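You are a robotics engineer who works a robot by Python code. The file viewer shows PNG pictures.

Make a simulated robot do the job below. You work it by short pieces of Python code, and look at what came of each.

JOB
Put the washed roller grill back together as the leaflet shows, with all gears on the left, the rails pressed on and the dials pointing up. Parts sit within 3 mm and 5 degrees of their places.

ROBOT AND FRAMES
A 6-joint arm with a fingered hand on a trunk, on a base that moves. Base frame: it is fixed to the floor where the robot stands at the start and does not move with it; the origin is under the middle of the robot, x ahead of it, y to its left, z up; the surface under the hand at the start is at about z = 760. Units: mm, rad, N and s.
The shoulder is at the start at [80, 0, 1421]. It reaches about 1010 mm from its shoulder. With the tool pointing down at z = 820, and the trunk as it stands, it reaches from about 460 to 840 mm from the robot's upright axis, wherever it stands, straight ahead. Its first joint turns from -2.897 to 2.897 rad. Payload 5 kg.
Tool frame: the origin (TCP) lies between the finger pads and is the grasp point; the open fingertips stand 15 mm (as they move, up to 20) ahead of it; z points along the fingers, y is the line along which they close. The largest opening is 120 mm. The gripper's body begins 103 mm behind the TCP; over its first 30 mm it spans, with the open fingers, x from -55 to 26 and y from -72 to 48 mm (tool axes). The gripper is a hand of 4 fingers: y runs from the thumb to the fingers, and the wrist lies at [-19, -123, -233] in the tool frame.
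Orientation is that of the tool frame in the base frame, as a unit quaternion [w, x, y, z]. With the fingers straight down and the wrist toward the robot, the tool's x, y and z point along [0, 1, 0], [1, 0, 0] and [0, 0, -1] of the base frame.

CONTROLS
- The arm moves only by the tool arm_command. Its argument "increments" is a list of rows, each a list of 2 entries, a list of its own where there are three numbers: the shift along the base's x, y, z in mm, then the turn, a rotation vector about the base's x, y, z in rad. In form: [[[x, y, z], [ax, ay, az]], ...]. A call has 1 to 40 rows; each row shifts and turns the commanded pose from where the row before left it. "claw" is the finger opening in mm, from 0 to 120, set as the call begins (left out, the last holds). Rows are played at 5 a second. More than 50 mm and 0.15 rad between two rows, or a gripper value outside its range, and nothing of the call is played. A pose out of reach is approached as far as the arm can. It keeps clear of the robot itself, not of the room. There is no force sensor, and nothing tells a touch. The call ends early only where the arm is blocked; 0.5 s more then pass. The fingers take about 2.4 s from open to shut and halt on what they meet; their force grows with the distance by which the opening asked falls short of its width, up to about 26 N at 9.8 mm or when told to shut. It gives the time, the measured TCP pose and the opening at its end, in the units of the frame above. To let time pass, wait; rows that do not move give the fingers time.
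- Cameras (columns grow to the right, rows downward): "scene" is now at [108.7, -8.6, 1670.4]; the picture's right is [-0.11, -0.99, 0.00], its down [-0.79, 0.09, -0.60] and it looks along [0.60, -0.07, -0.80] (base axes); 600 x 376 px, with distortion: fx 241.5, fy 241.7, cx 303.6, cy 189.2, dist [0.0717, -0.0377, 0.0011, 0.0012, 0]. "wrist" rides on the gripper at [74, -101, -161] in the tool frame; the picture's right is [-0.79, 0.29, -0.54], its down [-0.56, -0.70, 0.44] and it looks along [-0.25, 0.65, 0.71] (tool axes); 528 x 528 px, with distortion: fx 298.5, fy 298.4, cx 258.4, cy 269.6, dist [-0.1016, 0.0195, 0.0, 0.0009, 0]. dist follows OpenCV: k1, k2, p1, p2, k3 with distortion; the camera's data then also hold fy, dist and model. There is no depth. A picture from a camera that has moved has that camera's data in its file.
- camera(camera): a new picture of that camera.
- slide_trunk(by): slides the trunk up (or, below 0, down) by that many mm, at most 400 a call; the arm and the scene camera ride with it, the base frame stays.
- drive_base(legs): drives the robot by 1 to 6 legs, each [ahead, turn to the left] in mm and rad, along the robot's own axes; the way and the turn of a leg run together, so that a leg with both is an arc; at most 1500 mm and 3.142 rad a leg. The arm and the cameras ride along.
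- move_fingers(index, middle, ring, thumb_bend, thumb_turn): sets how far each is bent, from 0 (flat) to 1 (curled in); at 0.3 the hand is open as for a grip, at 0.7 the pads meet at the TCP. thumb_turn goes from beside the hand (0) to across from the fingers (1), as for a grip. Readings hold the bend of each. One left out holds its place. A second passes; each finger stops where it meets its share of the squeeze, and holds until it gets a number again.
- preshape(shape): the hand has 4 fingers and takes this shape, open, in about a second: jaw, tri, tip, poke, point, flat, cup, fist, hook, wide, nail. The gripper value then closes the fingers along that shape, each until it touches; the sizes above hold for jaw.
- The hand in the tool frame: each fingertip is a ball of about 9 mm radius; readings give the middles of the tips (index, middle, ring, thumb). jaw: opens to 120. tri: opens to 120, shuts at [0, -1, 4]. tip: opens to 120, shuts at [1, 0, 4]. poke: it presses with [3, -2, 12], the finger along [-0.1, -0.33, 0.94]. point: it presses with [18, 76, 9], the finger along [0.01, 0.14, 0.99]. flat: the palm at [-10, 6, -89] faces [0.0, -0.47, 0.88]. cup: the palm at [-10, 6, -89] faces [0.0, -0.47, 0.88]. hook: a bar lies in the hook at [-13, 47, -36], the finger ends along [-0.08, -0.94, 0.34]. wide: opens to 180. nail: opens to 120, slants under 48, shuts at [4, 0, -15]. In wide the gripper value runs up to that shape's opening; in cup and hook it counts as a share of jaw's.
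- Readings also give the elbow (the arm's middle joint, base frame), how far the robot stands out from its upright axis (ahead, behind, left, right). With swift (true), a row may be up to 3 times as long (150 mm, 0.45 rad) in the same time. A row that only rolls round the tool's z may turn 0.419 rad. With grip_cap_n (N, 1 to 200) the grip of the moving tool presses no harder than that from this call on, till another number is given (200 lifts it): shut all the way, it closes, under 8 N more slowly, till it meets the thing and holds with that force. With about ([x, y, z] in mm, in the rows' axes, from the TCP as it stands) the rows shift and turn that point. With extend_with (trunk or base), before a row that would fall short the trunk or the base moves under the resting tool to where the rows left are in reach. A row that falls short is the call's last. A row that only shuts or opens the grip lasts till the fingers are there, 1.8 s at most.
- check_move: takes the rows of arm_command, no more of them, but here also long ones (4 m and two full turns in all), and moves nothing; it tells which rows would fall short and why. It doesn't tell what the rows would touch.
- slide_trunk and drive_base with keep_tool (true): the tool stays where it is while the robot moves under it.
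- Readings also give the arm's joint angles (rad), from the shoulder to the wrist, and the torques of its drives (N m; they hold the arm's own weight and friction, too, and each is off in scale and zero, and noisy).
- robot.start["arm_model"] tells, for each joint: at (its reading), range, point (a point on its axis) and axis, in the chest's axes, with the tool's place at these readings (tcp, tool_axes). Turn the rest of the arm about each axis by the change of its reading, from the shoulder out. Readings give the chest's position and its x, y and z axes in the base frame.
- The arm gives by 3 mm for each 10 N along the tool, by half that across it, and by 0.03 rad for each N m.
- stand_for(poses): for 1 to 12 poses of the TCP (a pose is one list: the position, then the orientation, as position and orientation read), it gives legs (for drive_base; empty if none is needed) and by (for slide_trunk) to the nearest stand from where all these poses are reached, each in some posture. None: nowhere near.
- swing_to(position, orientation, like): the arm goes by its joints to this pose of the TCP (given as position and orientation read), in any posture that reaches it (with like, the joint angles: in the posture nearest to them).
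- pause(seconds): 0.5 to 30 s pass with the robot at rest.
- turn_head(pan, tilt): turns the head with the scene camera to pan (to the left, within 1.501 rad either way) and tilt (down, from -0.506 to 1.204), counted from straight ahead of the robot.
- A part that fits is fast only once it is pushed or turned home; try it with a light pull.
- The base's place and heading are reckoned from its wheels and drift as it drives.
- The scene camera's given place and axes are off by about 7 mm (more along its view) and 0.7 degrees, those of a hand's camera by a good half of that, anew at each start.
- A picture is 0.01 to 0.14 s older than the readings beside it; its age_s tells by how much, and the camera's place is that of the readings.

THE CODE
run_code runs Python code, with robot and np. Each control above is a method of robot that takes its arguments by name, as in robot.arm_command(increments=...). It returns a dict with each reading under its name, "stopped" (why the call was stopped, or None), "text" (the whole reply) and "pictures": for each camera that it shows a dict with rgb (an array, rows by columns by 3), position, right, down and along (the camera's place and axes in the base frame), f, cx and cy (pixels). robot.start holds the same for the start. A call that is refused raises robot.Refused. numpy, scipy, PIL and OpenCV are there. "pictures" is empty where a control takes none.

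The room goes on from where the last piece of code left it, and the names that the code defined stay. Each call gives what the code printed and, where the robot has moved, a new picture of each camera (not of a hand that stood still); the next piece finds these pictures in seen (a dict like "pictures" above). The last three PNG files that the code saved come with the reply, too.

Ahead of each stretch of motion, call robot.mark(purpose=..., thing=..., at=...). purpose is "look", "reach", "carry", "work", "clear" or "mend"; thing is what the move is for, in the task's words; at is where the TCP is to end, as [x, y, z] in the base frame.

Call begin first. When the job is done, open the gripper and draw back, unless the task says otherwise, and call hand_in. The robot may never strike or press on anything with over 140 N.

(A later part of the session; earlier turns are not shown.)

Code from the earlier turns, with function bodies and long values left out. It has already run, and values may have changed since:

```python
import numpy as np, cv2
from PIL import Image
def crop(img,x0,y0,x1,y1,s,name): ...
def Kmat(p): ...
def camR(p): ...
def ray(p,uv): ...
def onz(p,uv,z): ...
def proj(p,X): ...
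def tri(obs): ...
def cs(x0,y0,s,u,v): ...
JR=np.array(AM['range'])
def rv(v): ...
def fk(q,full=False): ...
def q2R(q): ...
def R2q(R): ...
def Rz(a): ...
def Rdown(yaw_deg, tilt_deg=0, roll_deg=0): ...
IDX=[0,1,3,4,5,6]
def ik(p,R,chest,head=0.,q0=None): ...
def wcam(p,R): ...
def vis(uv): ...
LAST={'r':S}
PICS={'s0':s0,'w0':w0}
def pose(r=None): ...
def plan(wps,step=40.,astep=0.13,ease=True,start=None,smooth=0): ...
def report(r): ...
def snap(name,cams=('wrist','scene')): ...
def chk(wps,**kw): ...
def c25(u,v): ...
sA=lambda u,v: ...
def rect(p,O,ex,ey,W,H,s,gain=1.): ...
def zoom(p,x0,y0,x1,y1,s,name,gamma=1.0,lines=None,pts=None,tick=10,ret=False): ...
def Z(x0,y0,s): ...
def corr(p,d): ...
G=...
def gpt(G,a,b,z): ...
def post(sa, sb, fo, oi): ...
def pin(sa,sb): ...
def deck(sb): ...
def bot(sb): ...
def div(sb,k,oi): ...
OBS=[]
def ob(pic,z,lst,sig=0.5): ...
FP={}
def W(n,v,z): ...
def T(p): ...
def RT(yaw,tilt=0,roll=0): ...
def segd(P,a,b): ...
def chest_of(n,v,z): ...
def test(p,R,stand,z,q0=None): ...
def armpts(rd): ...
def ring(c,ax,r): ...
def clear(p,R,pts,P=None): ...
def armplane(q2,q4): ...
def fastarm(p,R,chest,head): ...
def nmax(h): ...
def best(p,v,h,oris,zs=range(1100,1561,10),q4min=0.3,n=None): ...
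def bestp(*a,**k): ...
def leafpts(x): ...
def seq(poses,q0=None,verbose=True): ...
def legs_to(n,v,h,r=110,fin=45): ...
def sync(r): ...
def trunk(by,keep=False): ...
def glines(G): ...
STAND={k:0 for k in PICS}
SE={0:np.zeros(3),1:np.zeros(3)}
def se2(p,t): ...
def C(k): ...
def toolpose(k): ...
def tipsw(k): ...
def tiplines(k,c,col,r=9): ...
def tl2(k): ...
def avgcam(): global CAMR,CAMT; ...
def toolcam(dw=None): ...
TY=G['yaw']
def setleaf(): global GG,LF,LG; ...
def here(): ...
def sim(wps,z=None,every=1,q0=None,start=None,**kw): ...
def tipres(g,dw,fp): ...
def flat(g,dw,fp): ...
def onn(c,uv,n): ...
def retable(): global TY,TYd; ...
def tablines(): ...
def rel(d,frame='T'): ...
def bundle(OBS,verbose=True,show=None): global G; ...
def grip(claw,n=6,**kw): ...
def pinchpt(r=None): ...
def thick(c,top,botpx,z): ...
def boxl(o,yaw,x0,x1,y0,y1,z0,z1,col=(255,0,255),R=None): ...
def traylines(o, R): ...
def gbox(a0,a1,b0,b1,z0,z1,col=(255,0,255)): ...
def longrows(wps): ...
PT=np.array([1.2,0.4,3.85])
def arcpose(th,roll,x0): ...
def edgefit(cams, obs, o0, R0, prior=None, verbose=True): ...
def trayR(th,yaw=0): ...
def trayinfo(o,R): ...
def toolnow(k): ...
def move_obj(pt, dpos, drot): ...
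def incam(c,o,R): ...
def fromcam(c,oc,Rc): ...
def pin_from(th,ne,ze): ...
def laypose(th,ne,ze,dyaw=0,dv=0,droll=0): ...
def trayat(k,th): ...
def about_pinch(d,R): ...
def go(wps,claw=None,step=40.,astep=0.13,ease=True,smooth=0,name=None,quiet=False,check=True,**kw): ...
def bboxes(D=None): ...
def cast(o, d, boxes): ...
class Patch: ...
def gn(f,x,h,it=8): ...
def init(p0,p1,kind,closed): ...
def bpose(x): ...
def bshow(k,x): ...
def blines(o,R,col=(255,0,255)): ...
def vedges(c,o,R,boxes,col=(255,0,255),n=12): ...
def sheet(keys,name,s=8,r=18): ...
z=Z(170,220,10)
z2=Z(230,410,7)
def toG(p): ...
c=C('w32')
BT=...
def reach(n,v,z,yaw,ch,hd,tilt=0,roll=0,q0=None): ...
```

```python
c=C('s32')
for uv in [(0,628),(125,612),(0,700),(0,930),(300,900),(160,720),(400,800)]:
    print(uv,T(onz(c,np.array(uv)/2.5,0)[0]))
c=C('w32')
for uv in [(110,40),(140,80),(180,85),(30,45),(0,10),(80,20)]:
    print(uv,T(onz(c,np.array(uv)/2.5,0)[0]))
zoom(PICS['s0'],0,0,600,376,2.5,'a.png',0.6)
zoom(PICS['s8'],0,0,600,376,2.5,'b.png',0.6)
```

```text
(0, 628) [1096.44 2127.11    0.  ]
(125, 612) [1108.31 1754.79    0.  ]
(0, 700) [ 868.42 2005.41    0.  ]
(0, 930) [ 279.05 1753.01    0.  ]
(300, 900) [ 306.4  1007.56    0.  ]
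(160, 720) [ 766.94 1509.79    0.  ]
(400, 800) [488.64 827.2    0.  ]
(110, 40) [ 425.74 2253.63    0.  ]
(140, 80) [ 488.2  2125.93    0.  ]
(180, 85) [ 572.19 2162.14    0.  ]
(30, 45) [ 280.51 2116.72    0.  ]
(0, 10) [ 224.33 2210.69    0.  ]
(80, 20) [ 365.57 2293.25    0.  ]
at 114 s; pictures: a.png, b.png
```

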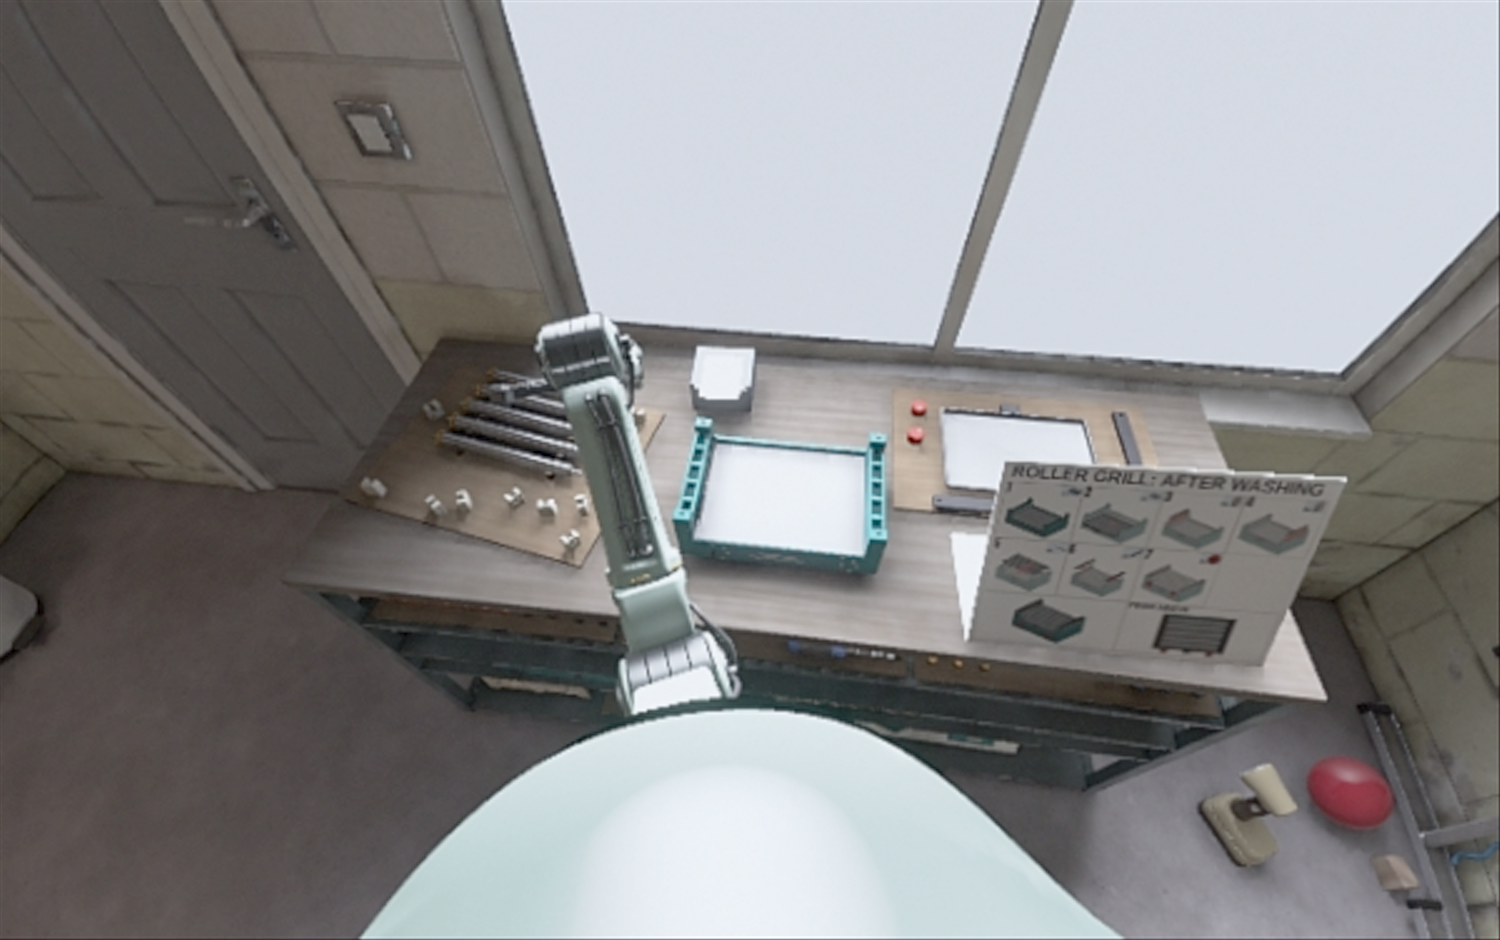

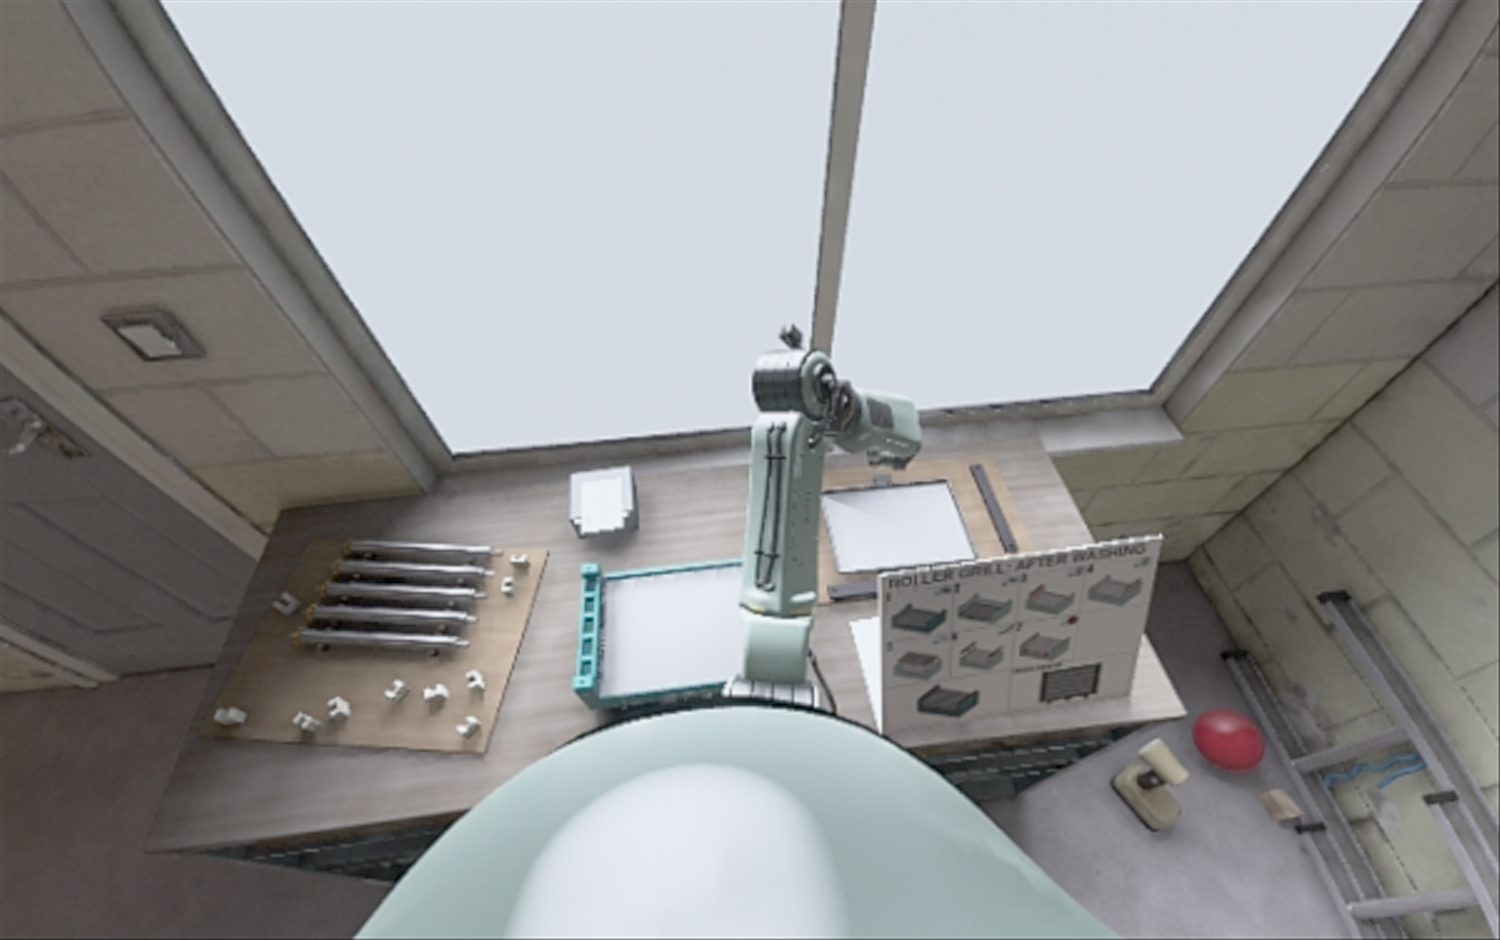

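```python
PY={'A':40,'C':9,'D':49,'J':-11,'I':-91,'B':-65,'E':-61,'F':-32,'G':-7,'H':60}
POS=[(k+str(z),BT[k][0],BT[k][1],z,PY[k]) for k in PY for z in (790,880)]+[('p',n,v,z,-90) for n in(628,772) for v in(194,-108) for z in(875,930)]+[('r',n,552,z,0) for n in(763,915) for z in (790,900)]+[('q',n,43,z,0) for n in(628,772) for z in (865,930)]
res=[]
for bn in (120,140,160):
  for bv in (280,320,360,400):
    for cz in (1360,1400,1440,1480):
        ch=W(bn,bv,cz); m=[]
        for nm,n,v,z,y in POS:
            f=fastarm(W(n,v,z),RT(y),ch,TY)
            if f is None: m.append((-1,nm,'far')); continue
            q4,pt,pts=f
            up=pts[3]-pts[1]; 
            m+= [((q4-0.3)/3,nm,'q4'),(2.0-pt,nm,'pitch')]
        res.append((min(m),bn,bv,cz))
for r_ in sorted(res,reverse=True)[:12]: print(r_)
```

```text
((np.float64(0.045812149360423327), 'E880', 'pitch'), 160, 400, 1440)
((np.float64(0.01597274785761016), 'E880', 'pitch'), 120, 400, 1400)
((np.float64(-0.012206291394747382), 'E880', 'pitch'), 140, 400, 1400)
((np.float64(-0.027618306410873483), 'E880', 'pitch'), 140, 360, 1400)
((np.float64(-0.040064890340330006), 'E880', 'pitch'), 160, 400, 1400)
((np.float64(-0.05707138517070254), 'E880', 'pitch'), 160, 360, 1400)
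((np.float64(-0.06409404006045083), 'E880', 'pitch'), 160, 320, 1400)
((np.float64(-0.06547111285260776), 'E880', 'pitch'), 120, 400, 1360)
((np.float64(-0.0780385056796784), 'E880', 'pitch'), 120, 360, 1360)
((np.float64(-0.09412193047118178), 'E880', 'pitch'), 140, 400, 1360)
((np.float64(-0.1082308181648961), 'E880', 'pitch'), 140, 360, 1360)
((np.float64(-0.12245524922903828), 'E880', 'pitch'), 160, 400, 1360)
at 114 s; pictures: none, as the robot has not moved
```

```python
print({k:(PICS[k]['rd']['width']) for k in PICS if k[0]=='w' and 'rd' in PICS[k]})
tc=toolcam(); tc['rgb']=PICS['w22']['rgb']
t=[]
for roll,tilt in ((0,0),(15,0),(0,-15),(15,-15)):
    R=RT(-90,tilt,roll); Rb=R.T@Rz(TY)@Rz(np.pi/2*0+np.pi/2*0)@Rz(0)
    Rb=R.T@Rz(TY)   # block x along n, closed side +v
    o=PT-Rb@[0,0,25]
    L=vedges(tc,o,Rb,bboxes())
    for k in(-1,0,1): L.append(([o+Rb@[k*36+i*14.5,j*7.7,-3] for i,j in((-1,-1),(1,-1),(1,1),(-1,1),(-1,-1))],(0,255,0)))
    t.append(zoom(tc,190,270,310,390,6,'',0.7,lines=L,ret=True))
Image.fromarray(np.vstack([np.hstack(t[:2]),np.hstack(t[2:])])).save('a.png')
zoom(PICS['w22'],0,0,528,528,2.5,'b.png',0.8)
```

```text
{'w1': 119.4, 'w2': 119.4, 'w3': 119.4, 'w4': 46.6, 'w5': 40.8, 'w6': 42.9, 'w7': 42.0, 'w8': 111.5, 'w9': 52.1, 'w10': 52.2, 'w11': 32.5, 'w12': 32.0, 'w13': 31.4, 'w14': 6.8, 'w15': 6.8, 'w16': 52.8, 'w17': 52.8, 'w18': 34.6, 'w19': 32.3, 'w20': 32.3, 'w21': 32.3, 'w22': 32.3, 'w23': 31.7, 'w24': 31.7, 'w25': 31.7, 'w26': 31.6, 'w27': 31.2, 'w28': 31.1, 'w29': 31.1, 'w30': 31.1, 'w31': 31.1, 'w32': 50.5}
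at 114 s; pictures: a.png, b.png
```

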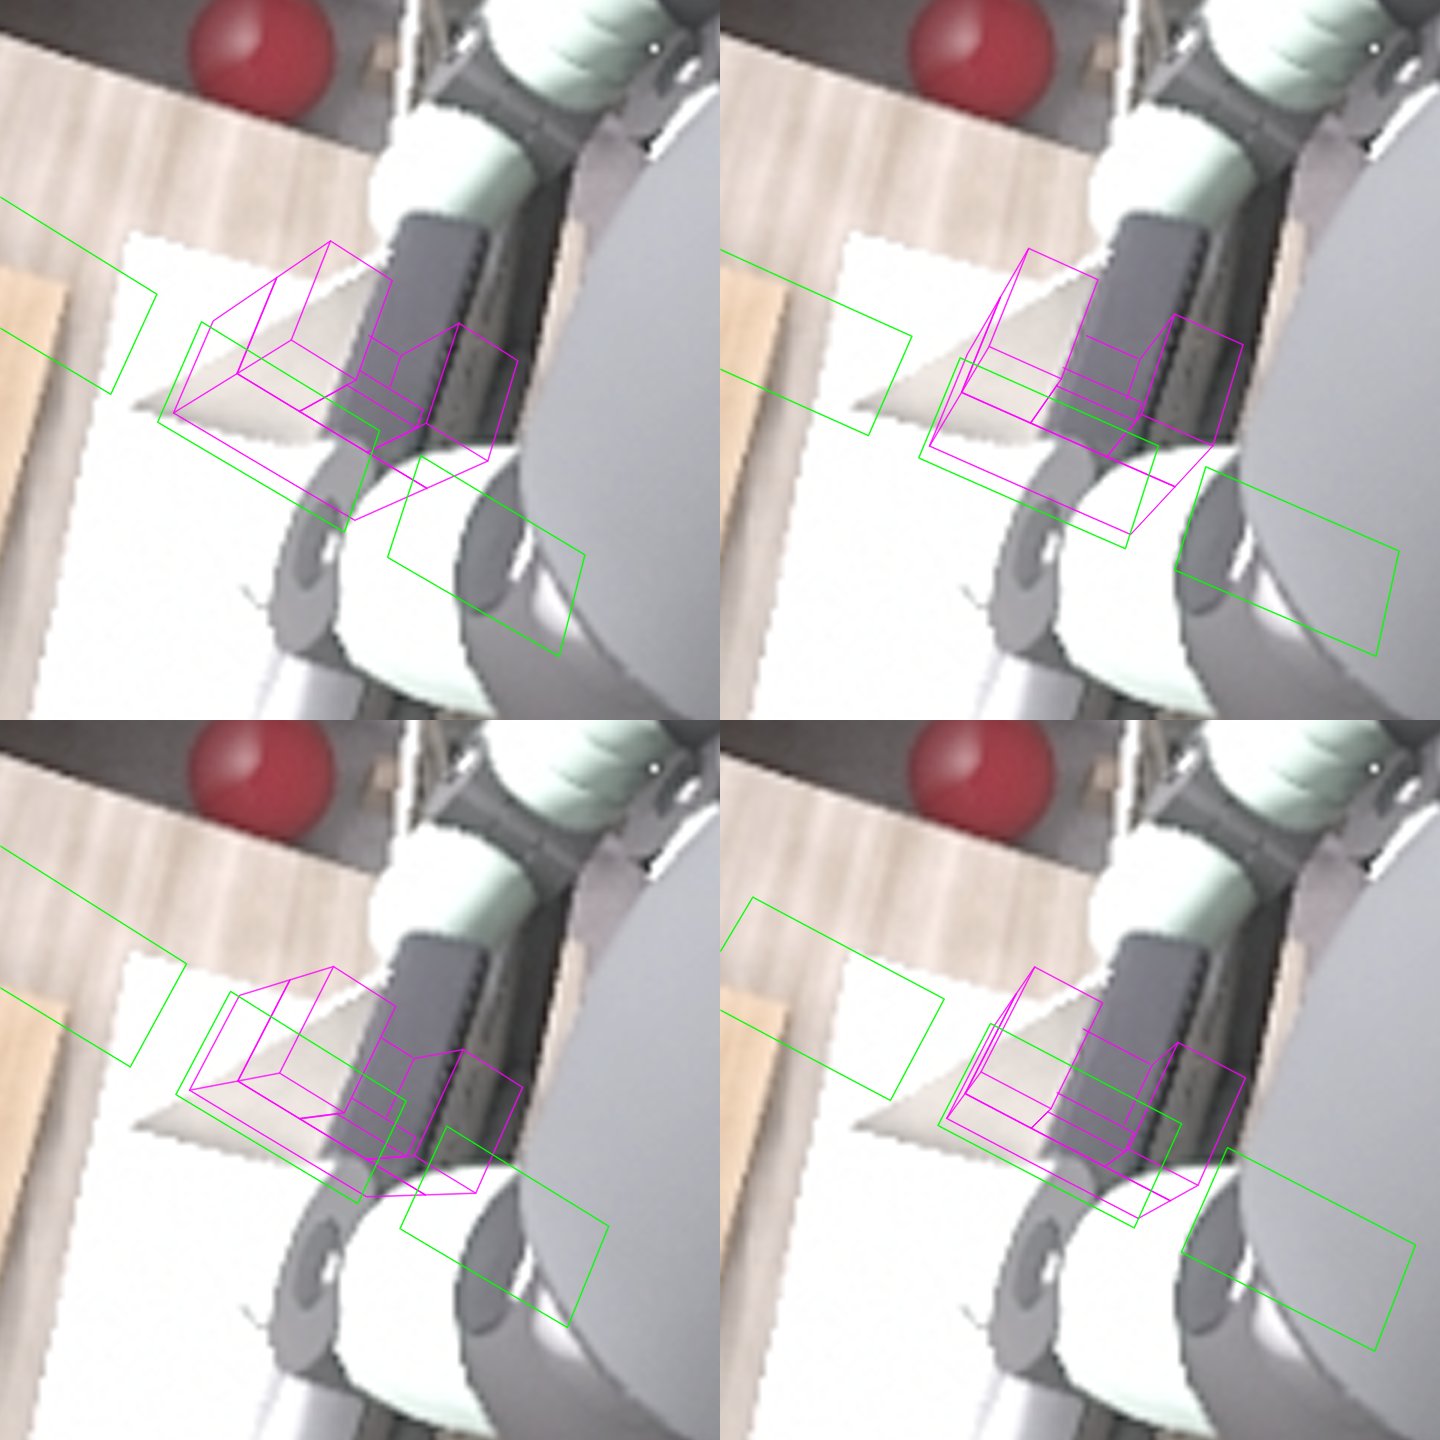

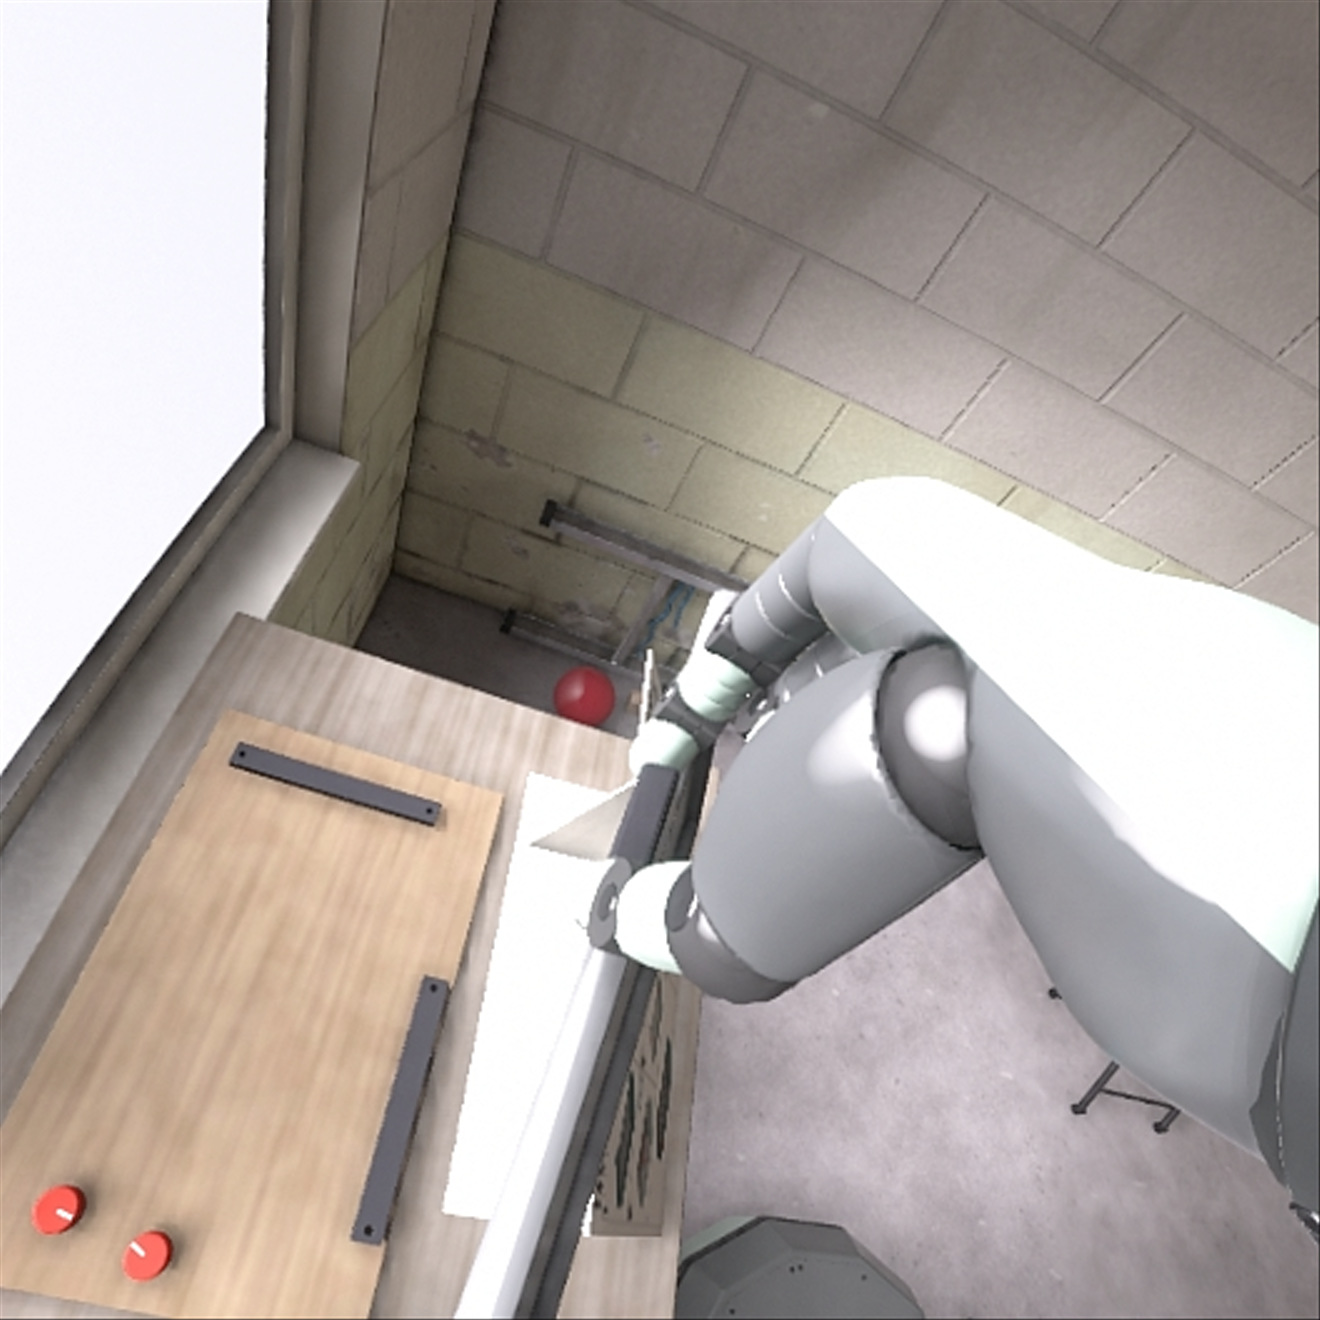

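```python
t=[]
for k in ('w15','w20','w32','w2'):
    tc=toolcam(); tc['rgb']=PICS[k]['rgb']; tp=np.array(PICS[k]['rd']['fingertips']); print(k,tp,PICS[k]['rd']['bend'])
    t.append(zoom(tc,180,230,400,460,3.4,'',0.7,lines=[(ring(x,x-tc['position'],9),(255,0,255)) for x in tp[[0,3]]],ret=True))
Image.fromarray(np.vstack([np.hstack(t[:2]),np.hstack(t[2:])])).save('a.png')
t=[]
for k in ('s14','s20','s23','s24','s26','s32'):
    c=C(k); u=proj(c,np.array(PICS[k]['rd']['position']))[0].astype(int)
    t.append(zoom(c,u[0]-25,u[1]-25,u[0]+25,u[1]+25,10,'',0.7,ret=True))
Image.fromarray(np.vstack([np.hstack(t[:3]),np.hstack(t[3:])])).save('b.png')
```

```text
w15 [[  1.9  14.    5. ]
 [-11.3  -4.  -56.1]
 [-33.6  -7.9 -65.8]
 [  0.1 -13.8   4. ]] [0.65, 0.93, 0.95, 0.68, 1.0]
w20 [[  2.1  24.7   3.9]
 [-11.6  -2.9 -69. ]
 [-34.4  -5.3 -78.1]
 [  2.5 -23.6   3. ]] [0.59, 1.0, 1.0, 0.6, 1.0]
w32 [[  0.1  33.6   4.9]
 [-10.8  -5.  -56.2]
 [-33.   -8.  -64.3]
 [ -0.3 -35.    5.1]] [0.52, 0.93, 0.95, 0.53, 1.0]
w2 [[  8.3  68.3   3.7]
 [-14.3  68.9   4.4]
 [-35.6  69.6  -0.5]
 [  0.7 -68.4   2.2]] [0.3, 0.3, 0.3, 0.3, 0.97]
at 114 s; pictures: a.png, b.png
```

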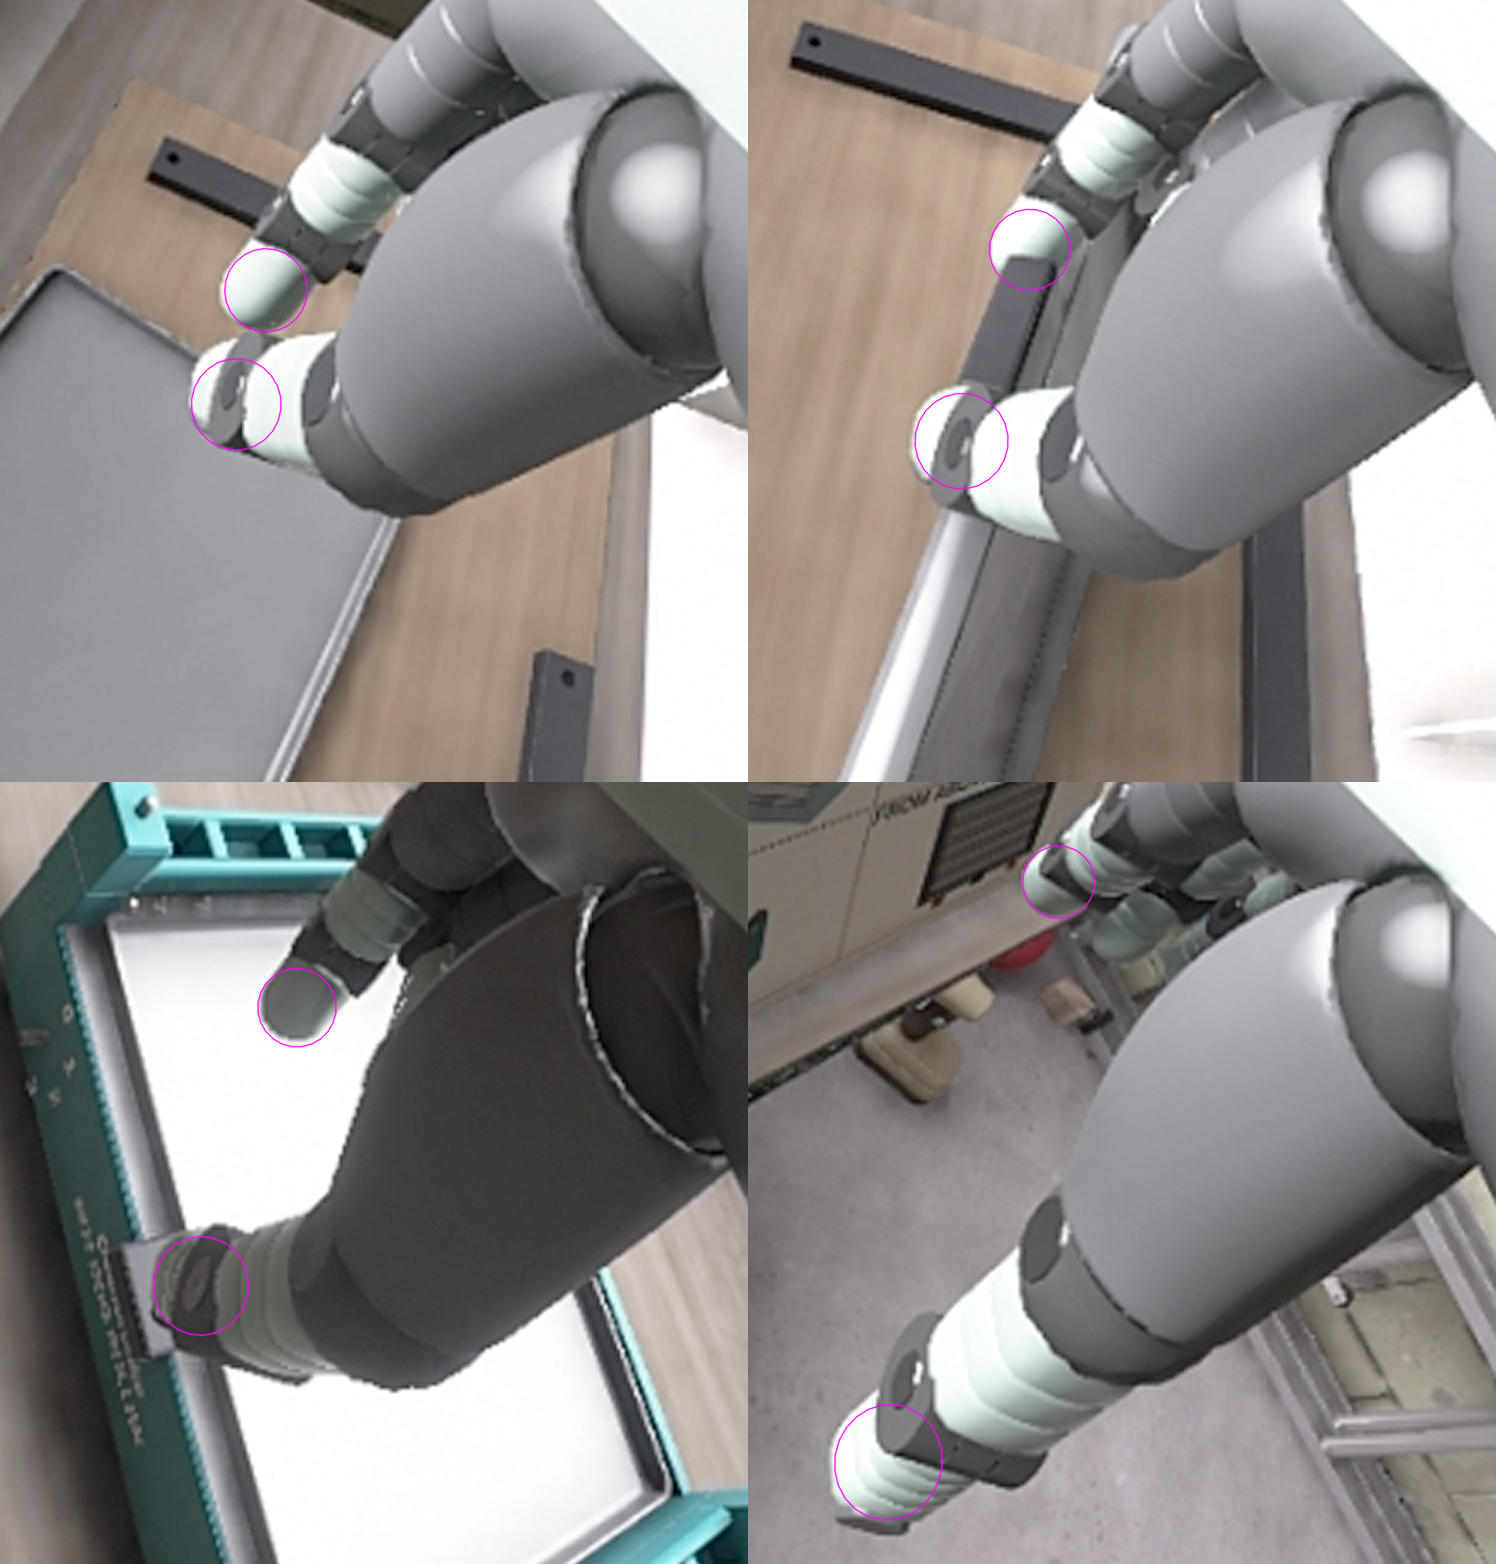

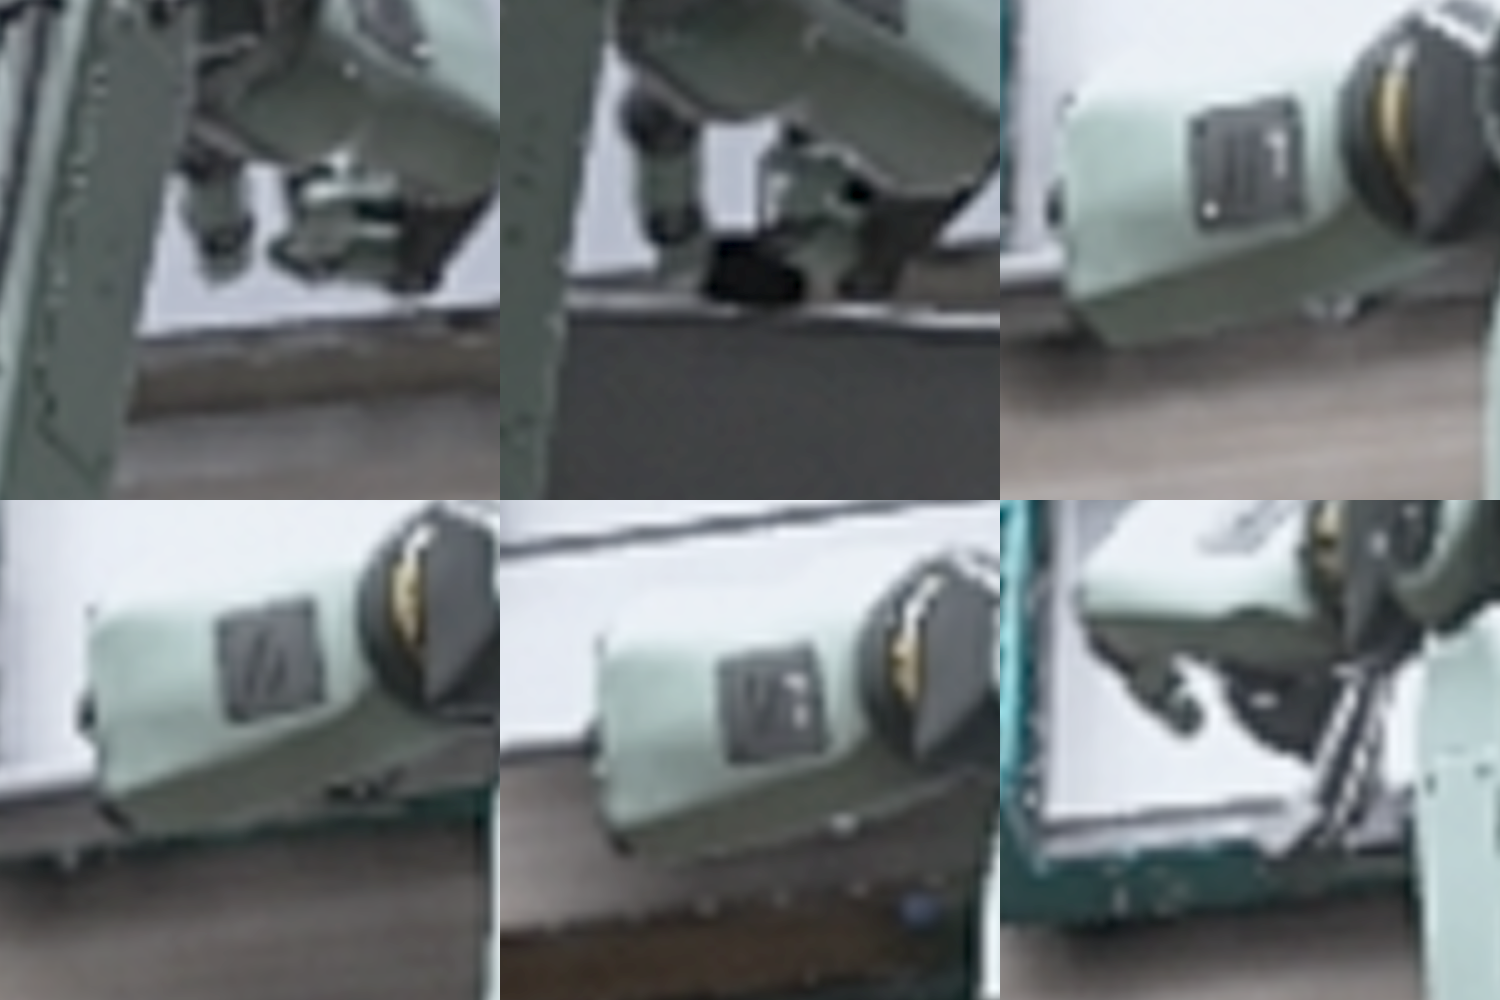

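```python
for roll in (0,8):
  POS=[(k+str(z),BT[k][0],BT[k][1],z,PY[k],roll) for k in PY for z in (790,850)]+[('p%d,%d,%d'%(n,v,z),n,v,z,-90,roll) for n in(628,772) for v in(194,-108) for z in(875,925)]+[('r',n,552,z,0,0) for n in(763,915) for z in (790,900)]+[('q',n,43,z,0,0) for n in(628,772) for z in (865,930)]
  res=[]
  for bn in (130,145,160):
    for bv in (300,330,360,390,420):
      for cz in (1380,1400,1420,1440,1460,1480):
        ch=W(bn,bv,cz); m=[]
        for nm,n,v,z,y,ro in POS:
            f=fastarm(W(n,v,z),RT(y,0,ro),ch,TY)
            if f is None: m.append((-1,nm,'far')); continue
            q4,pt,pts=f
            m+= [(round((q4-0.3)/3,3),nm,'q4'),(round(2.0-pt,3),nm,'pitch')]
        m.sort(); res.append((m[:3],bn,bv,cz))
  print(roll)
  for r_ in sorted(res,reverse=True)[:5]: print([(float(a),b,c) for a,b,c in r_[0]],r_[1:])
```

```text
0
[(0.117, 'p772,-108,875', 'q4'), (0.121, 'H790', 'q4'), (0.125, 'E850', 'pitch')] (160, 420, 1440)
[(0.1, 'E850', 'pitch'), (0.109, 'p772,-108,875', 'q4'), (0.119, 'H790', 'q4')] (145, 420, 1420)
[(0.081, 'E850', 'pitch'), (0.15, 'p772,-108,875', 'q4'), (0.157, 'p628,194,925', 'pitch')] (160, 420, 1420)
[(0.079, 'H790', 'q4'), (0.107, 'E850', 'pitch'), (0.161, 'p628,194,925', 'pitch')] (160, 390, 1440)
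[(0.077, 'E850', 'pitch'), (0.097, 'p772,-108,875', 'q4'), (0.113, 'H790', 'q4')] (130, 420, 1400)
8
[(0.127, 'H790', 'q4'), (0.134, 'E850', 'pitch'), (0.216, 'H850', 'q4')] (160, 420, 1400)
[(0.11, 'E850', 'pitch'), (0.119, 'H790', 'q4'), (0.167, 'p628,194,925', 'pitch')] (145, 420, 1380)
[(0.091, 'H790', 'q4'), (0.111, 'E850', 'pitch'), (0.177, 'p628,194,925', 'pitch')] (160, 390, 1400)
[(0.09, 'E850', 'pitch'), (0.163, 'H790', 'q4'), (0.166, 'p628,194,925', 'pitch')] (160, 420, 1380)
[(0.08, 'H790', 'q4'), (0.088, 'E850', 'pitch'), (0.127, 'p628,194,925', 'pitch')] (145, 390, 1380)
at 114 s; pictures: none, as the robot has not moved
```

```python
x,y,hd=LAST['r']['robot x, y, heading']; n0,v0,_=T([x,y,0]); h0=hd-TY
th=np.radians(85); r_=55; d=(410-v0-r_*(1-np.cos(th)))/np.sin(th); n1=n0+d*np.cos(th)+r_*np.sin(th)
legs=[[0,float(th-h0)],[float(d),0],[float(r_*th),float(-th)],[float(158-n1),0]]; print(legs)
robot.mark(purpose='reach',thing='left bearing blocks',at=W(710,505,960).tolist())
r=robot.drive_base(legs=legs); sync(r)
for k in PICS: STAND.setdefault(k,3)
CUR=4; SE[4]=np.zeros(3); snap('33')
zoom(PICS['s33'],0,0,600,376,2.5,'a.png',0.8); zoom(PICS['w33'],0,0,528,528,2.5,'b.png',0.8)
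```

```text
[[0, 1.4823728120497313], [382.56241443952354, 0], [81.59414253073491, -1.4835298641951802], [64.0082404212655, 0]]
126.2 stop None pos [808.3 298.4 962.5] [709.27 489.21 962.5 ] base [251.6, 361.3, -0.276] chest [251.9, 359.3, 1483.3] q [0.035, 0.113, 0.0, 1.904, 0.494, -1.581, -0.792]
at 126 s; pictures: scene, wrist, a.png, b.png
```

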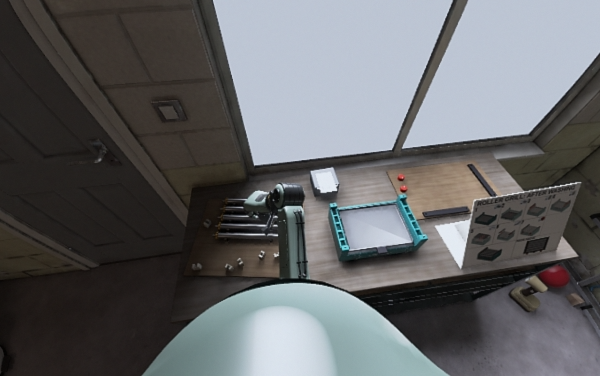

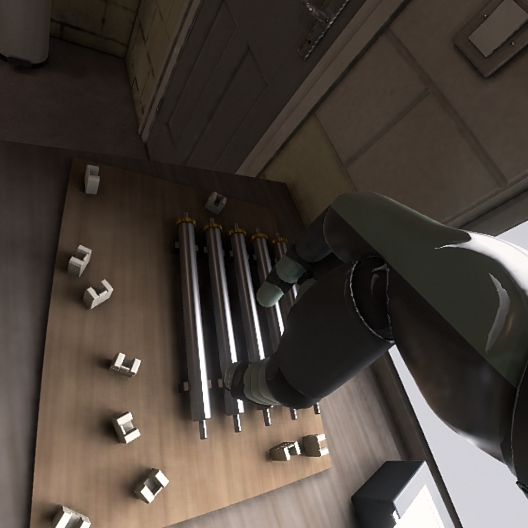

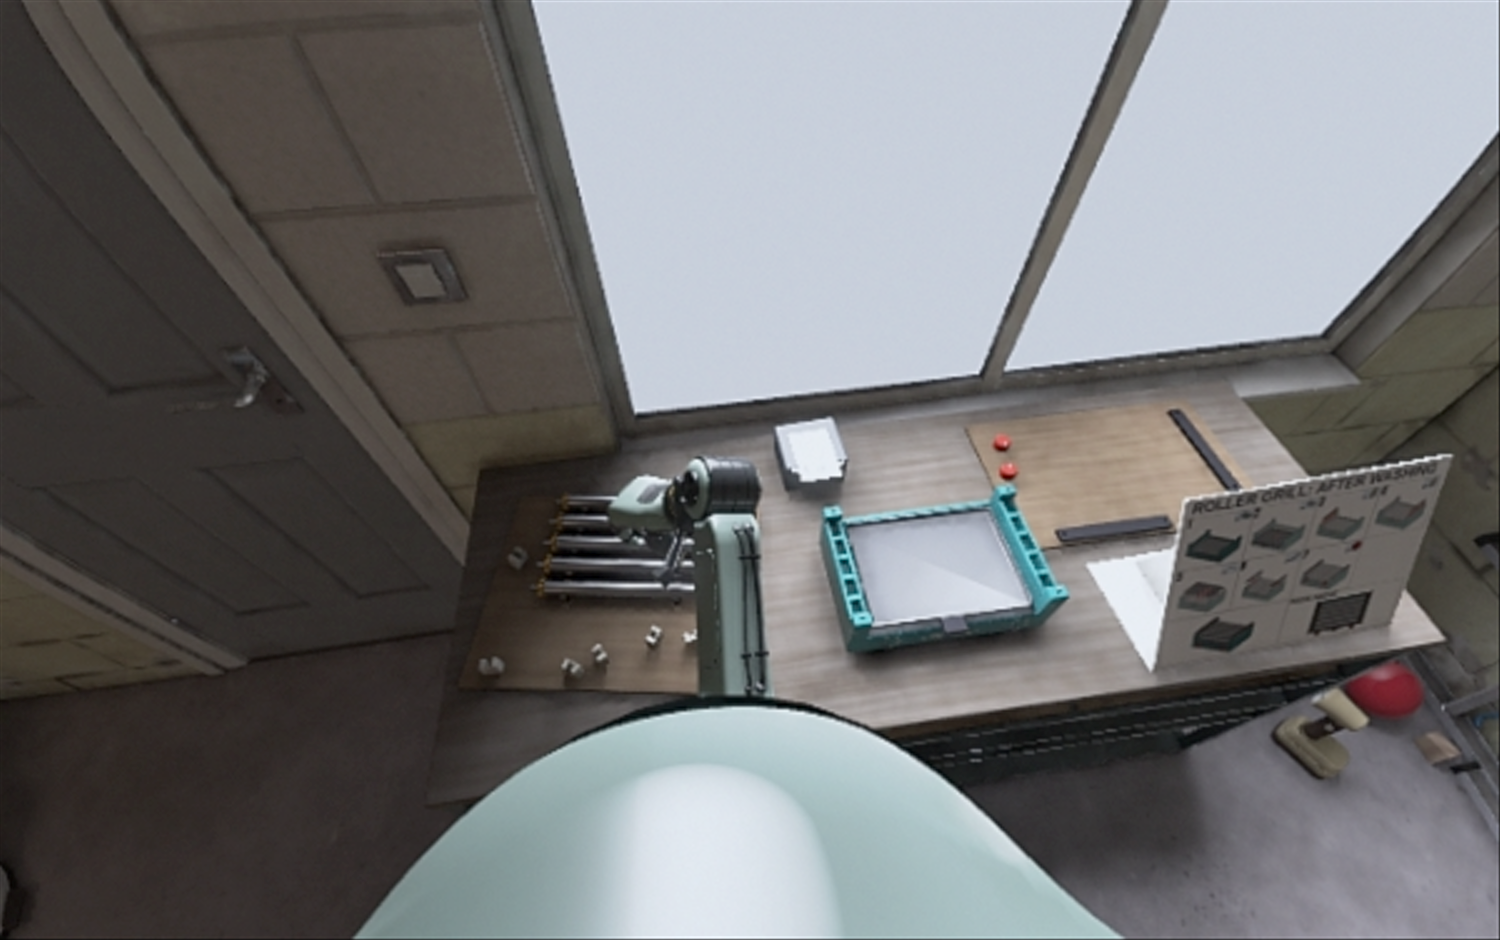

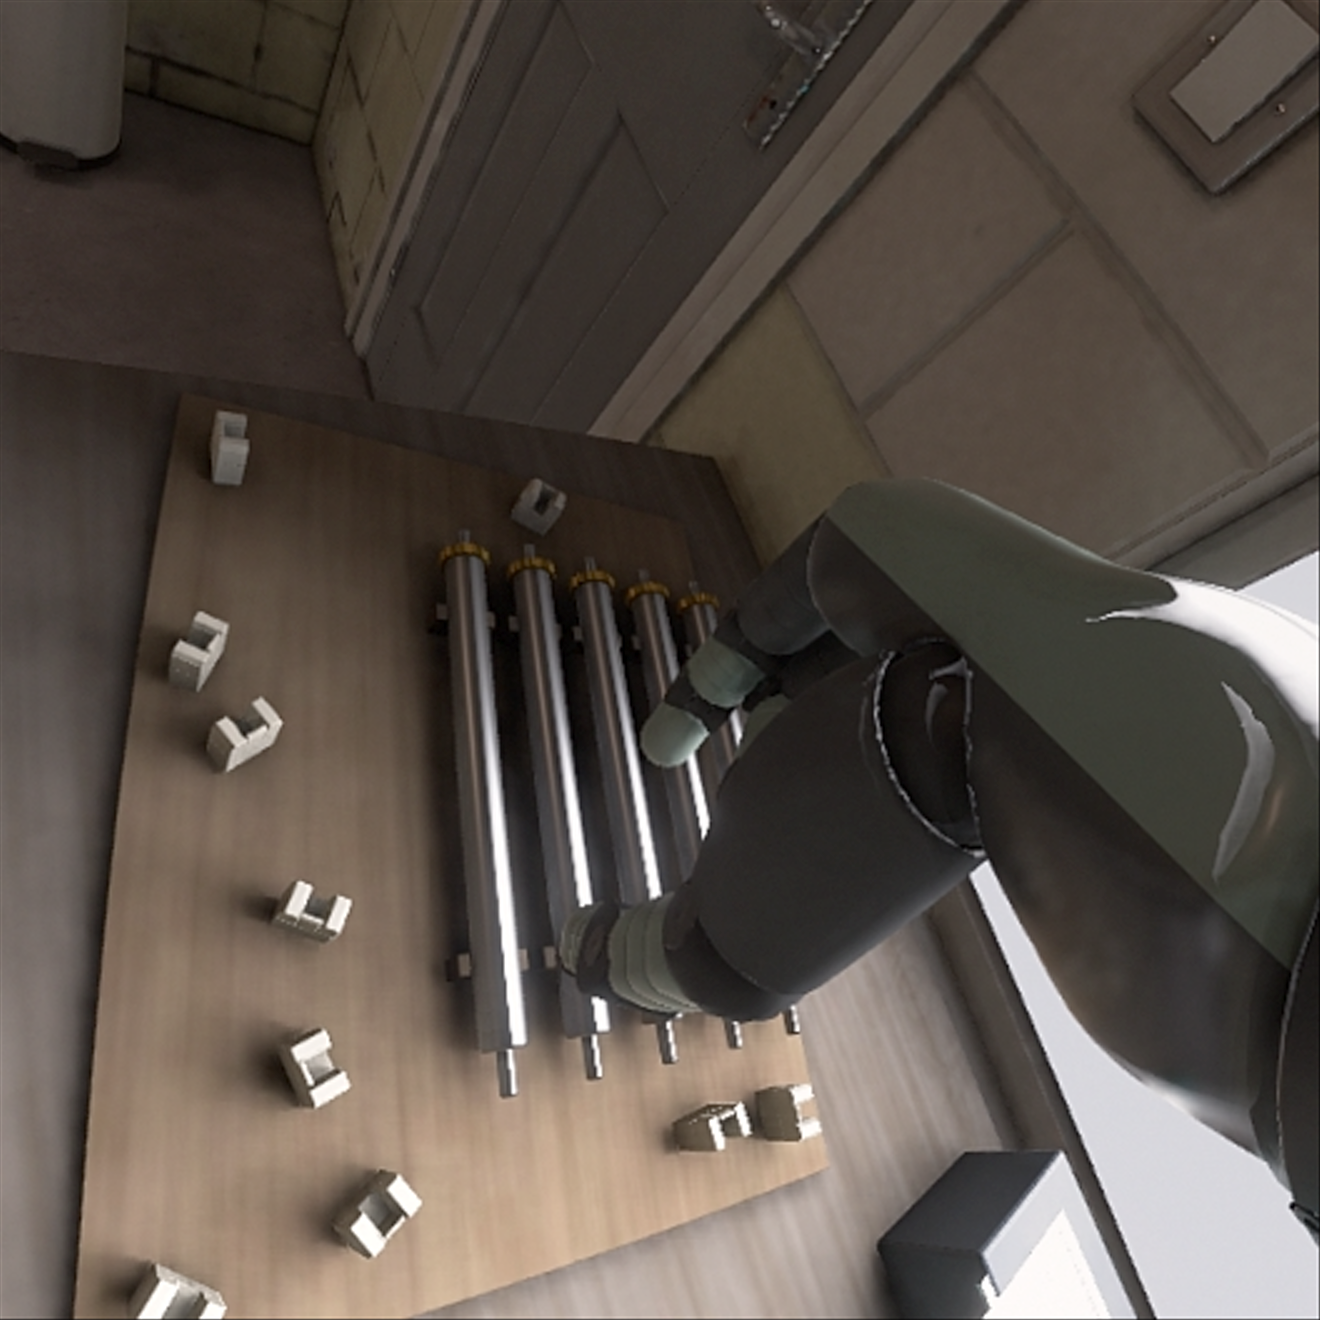

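```python
c=PICS['w33']; t=[]
for (u,v) in [(378,1213),(317,1068),(312,910),(246,733),(198,650),(230,447),(538,505),(713,1127),(790,1112)]:
    u/=2.5;v/=2.5; t.append(zoom(c,int(u)-22,int(v)-22,int(u)+22,int(v)+22,11,'',0.7,ret=True))
Image.fromarray(np.vstack([np.hstack(t[i:i+3]) for i in (0,3,6)])).save('a.png')
zoom(PICS['s33'],310,150,490,280,8,'b.png',0.7,lines=glines(G))
print(sorted(FP))
```

```text
['dialA', 'dialB', 'dialB2', 'lfBL', 'lfTL', 'lfTR', 'matL_BR', 'matL_FR', 'matR_BL', 'matR_BR', 'matR_FL', 'matR_FR', 'rail1_holeL', 'rail1_holeR', 'rail2_holeB', 'rail2_holeF', 'tabL', 'tabR', 'tray_BL', 'tray_BR', 'tray_FL', 'tray_FR']
at 126 s; pictures: a.png, b.png
```

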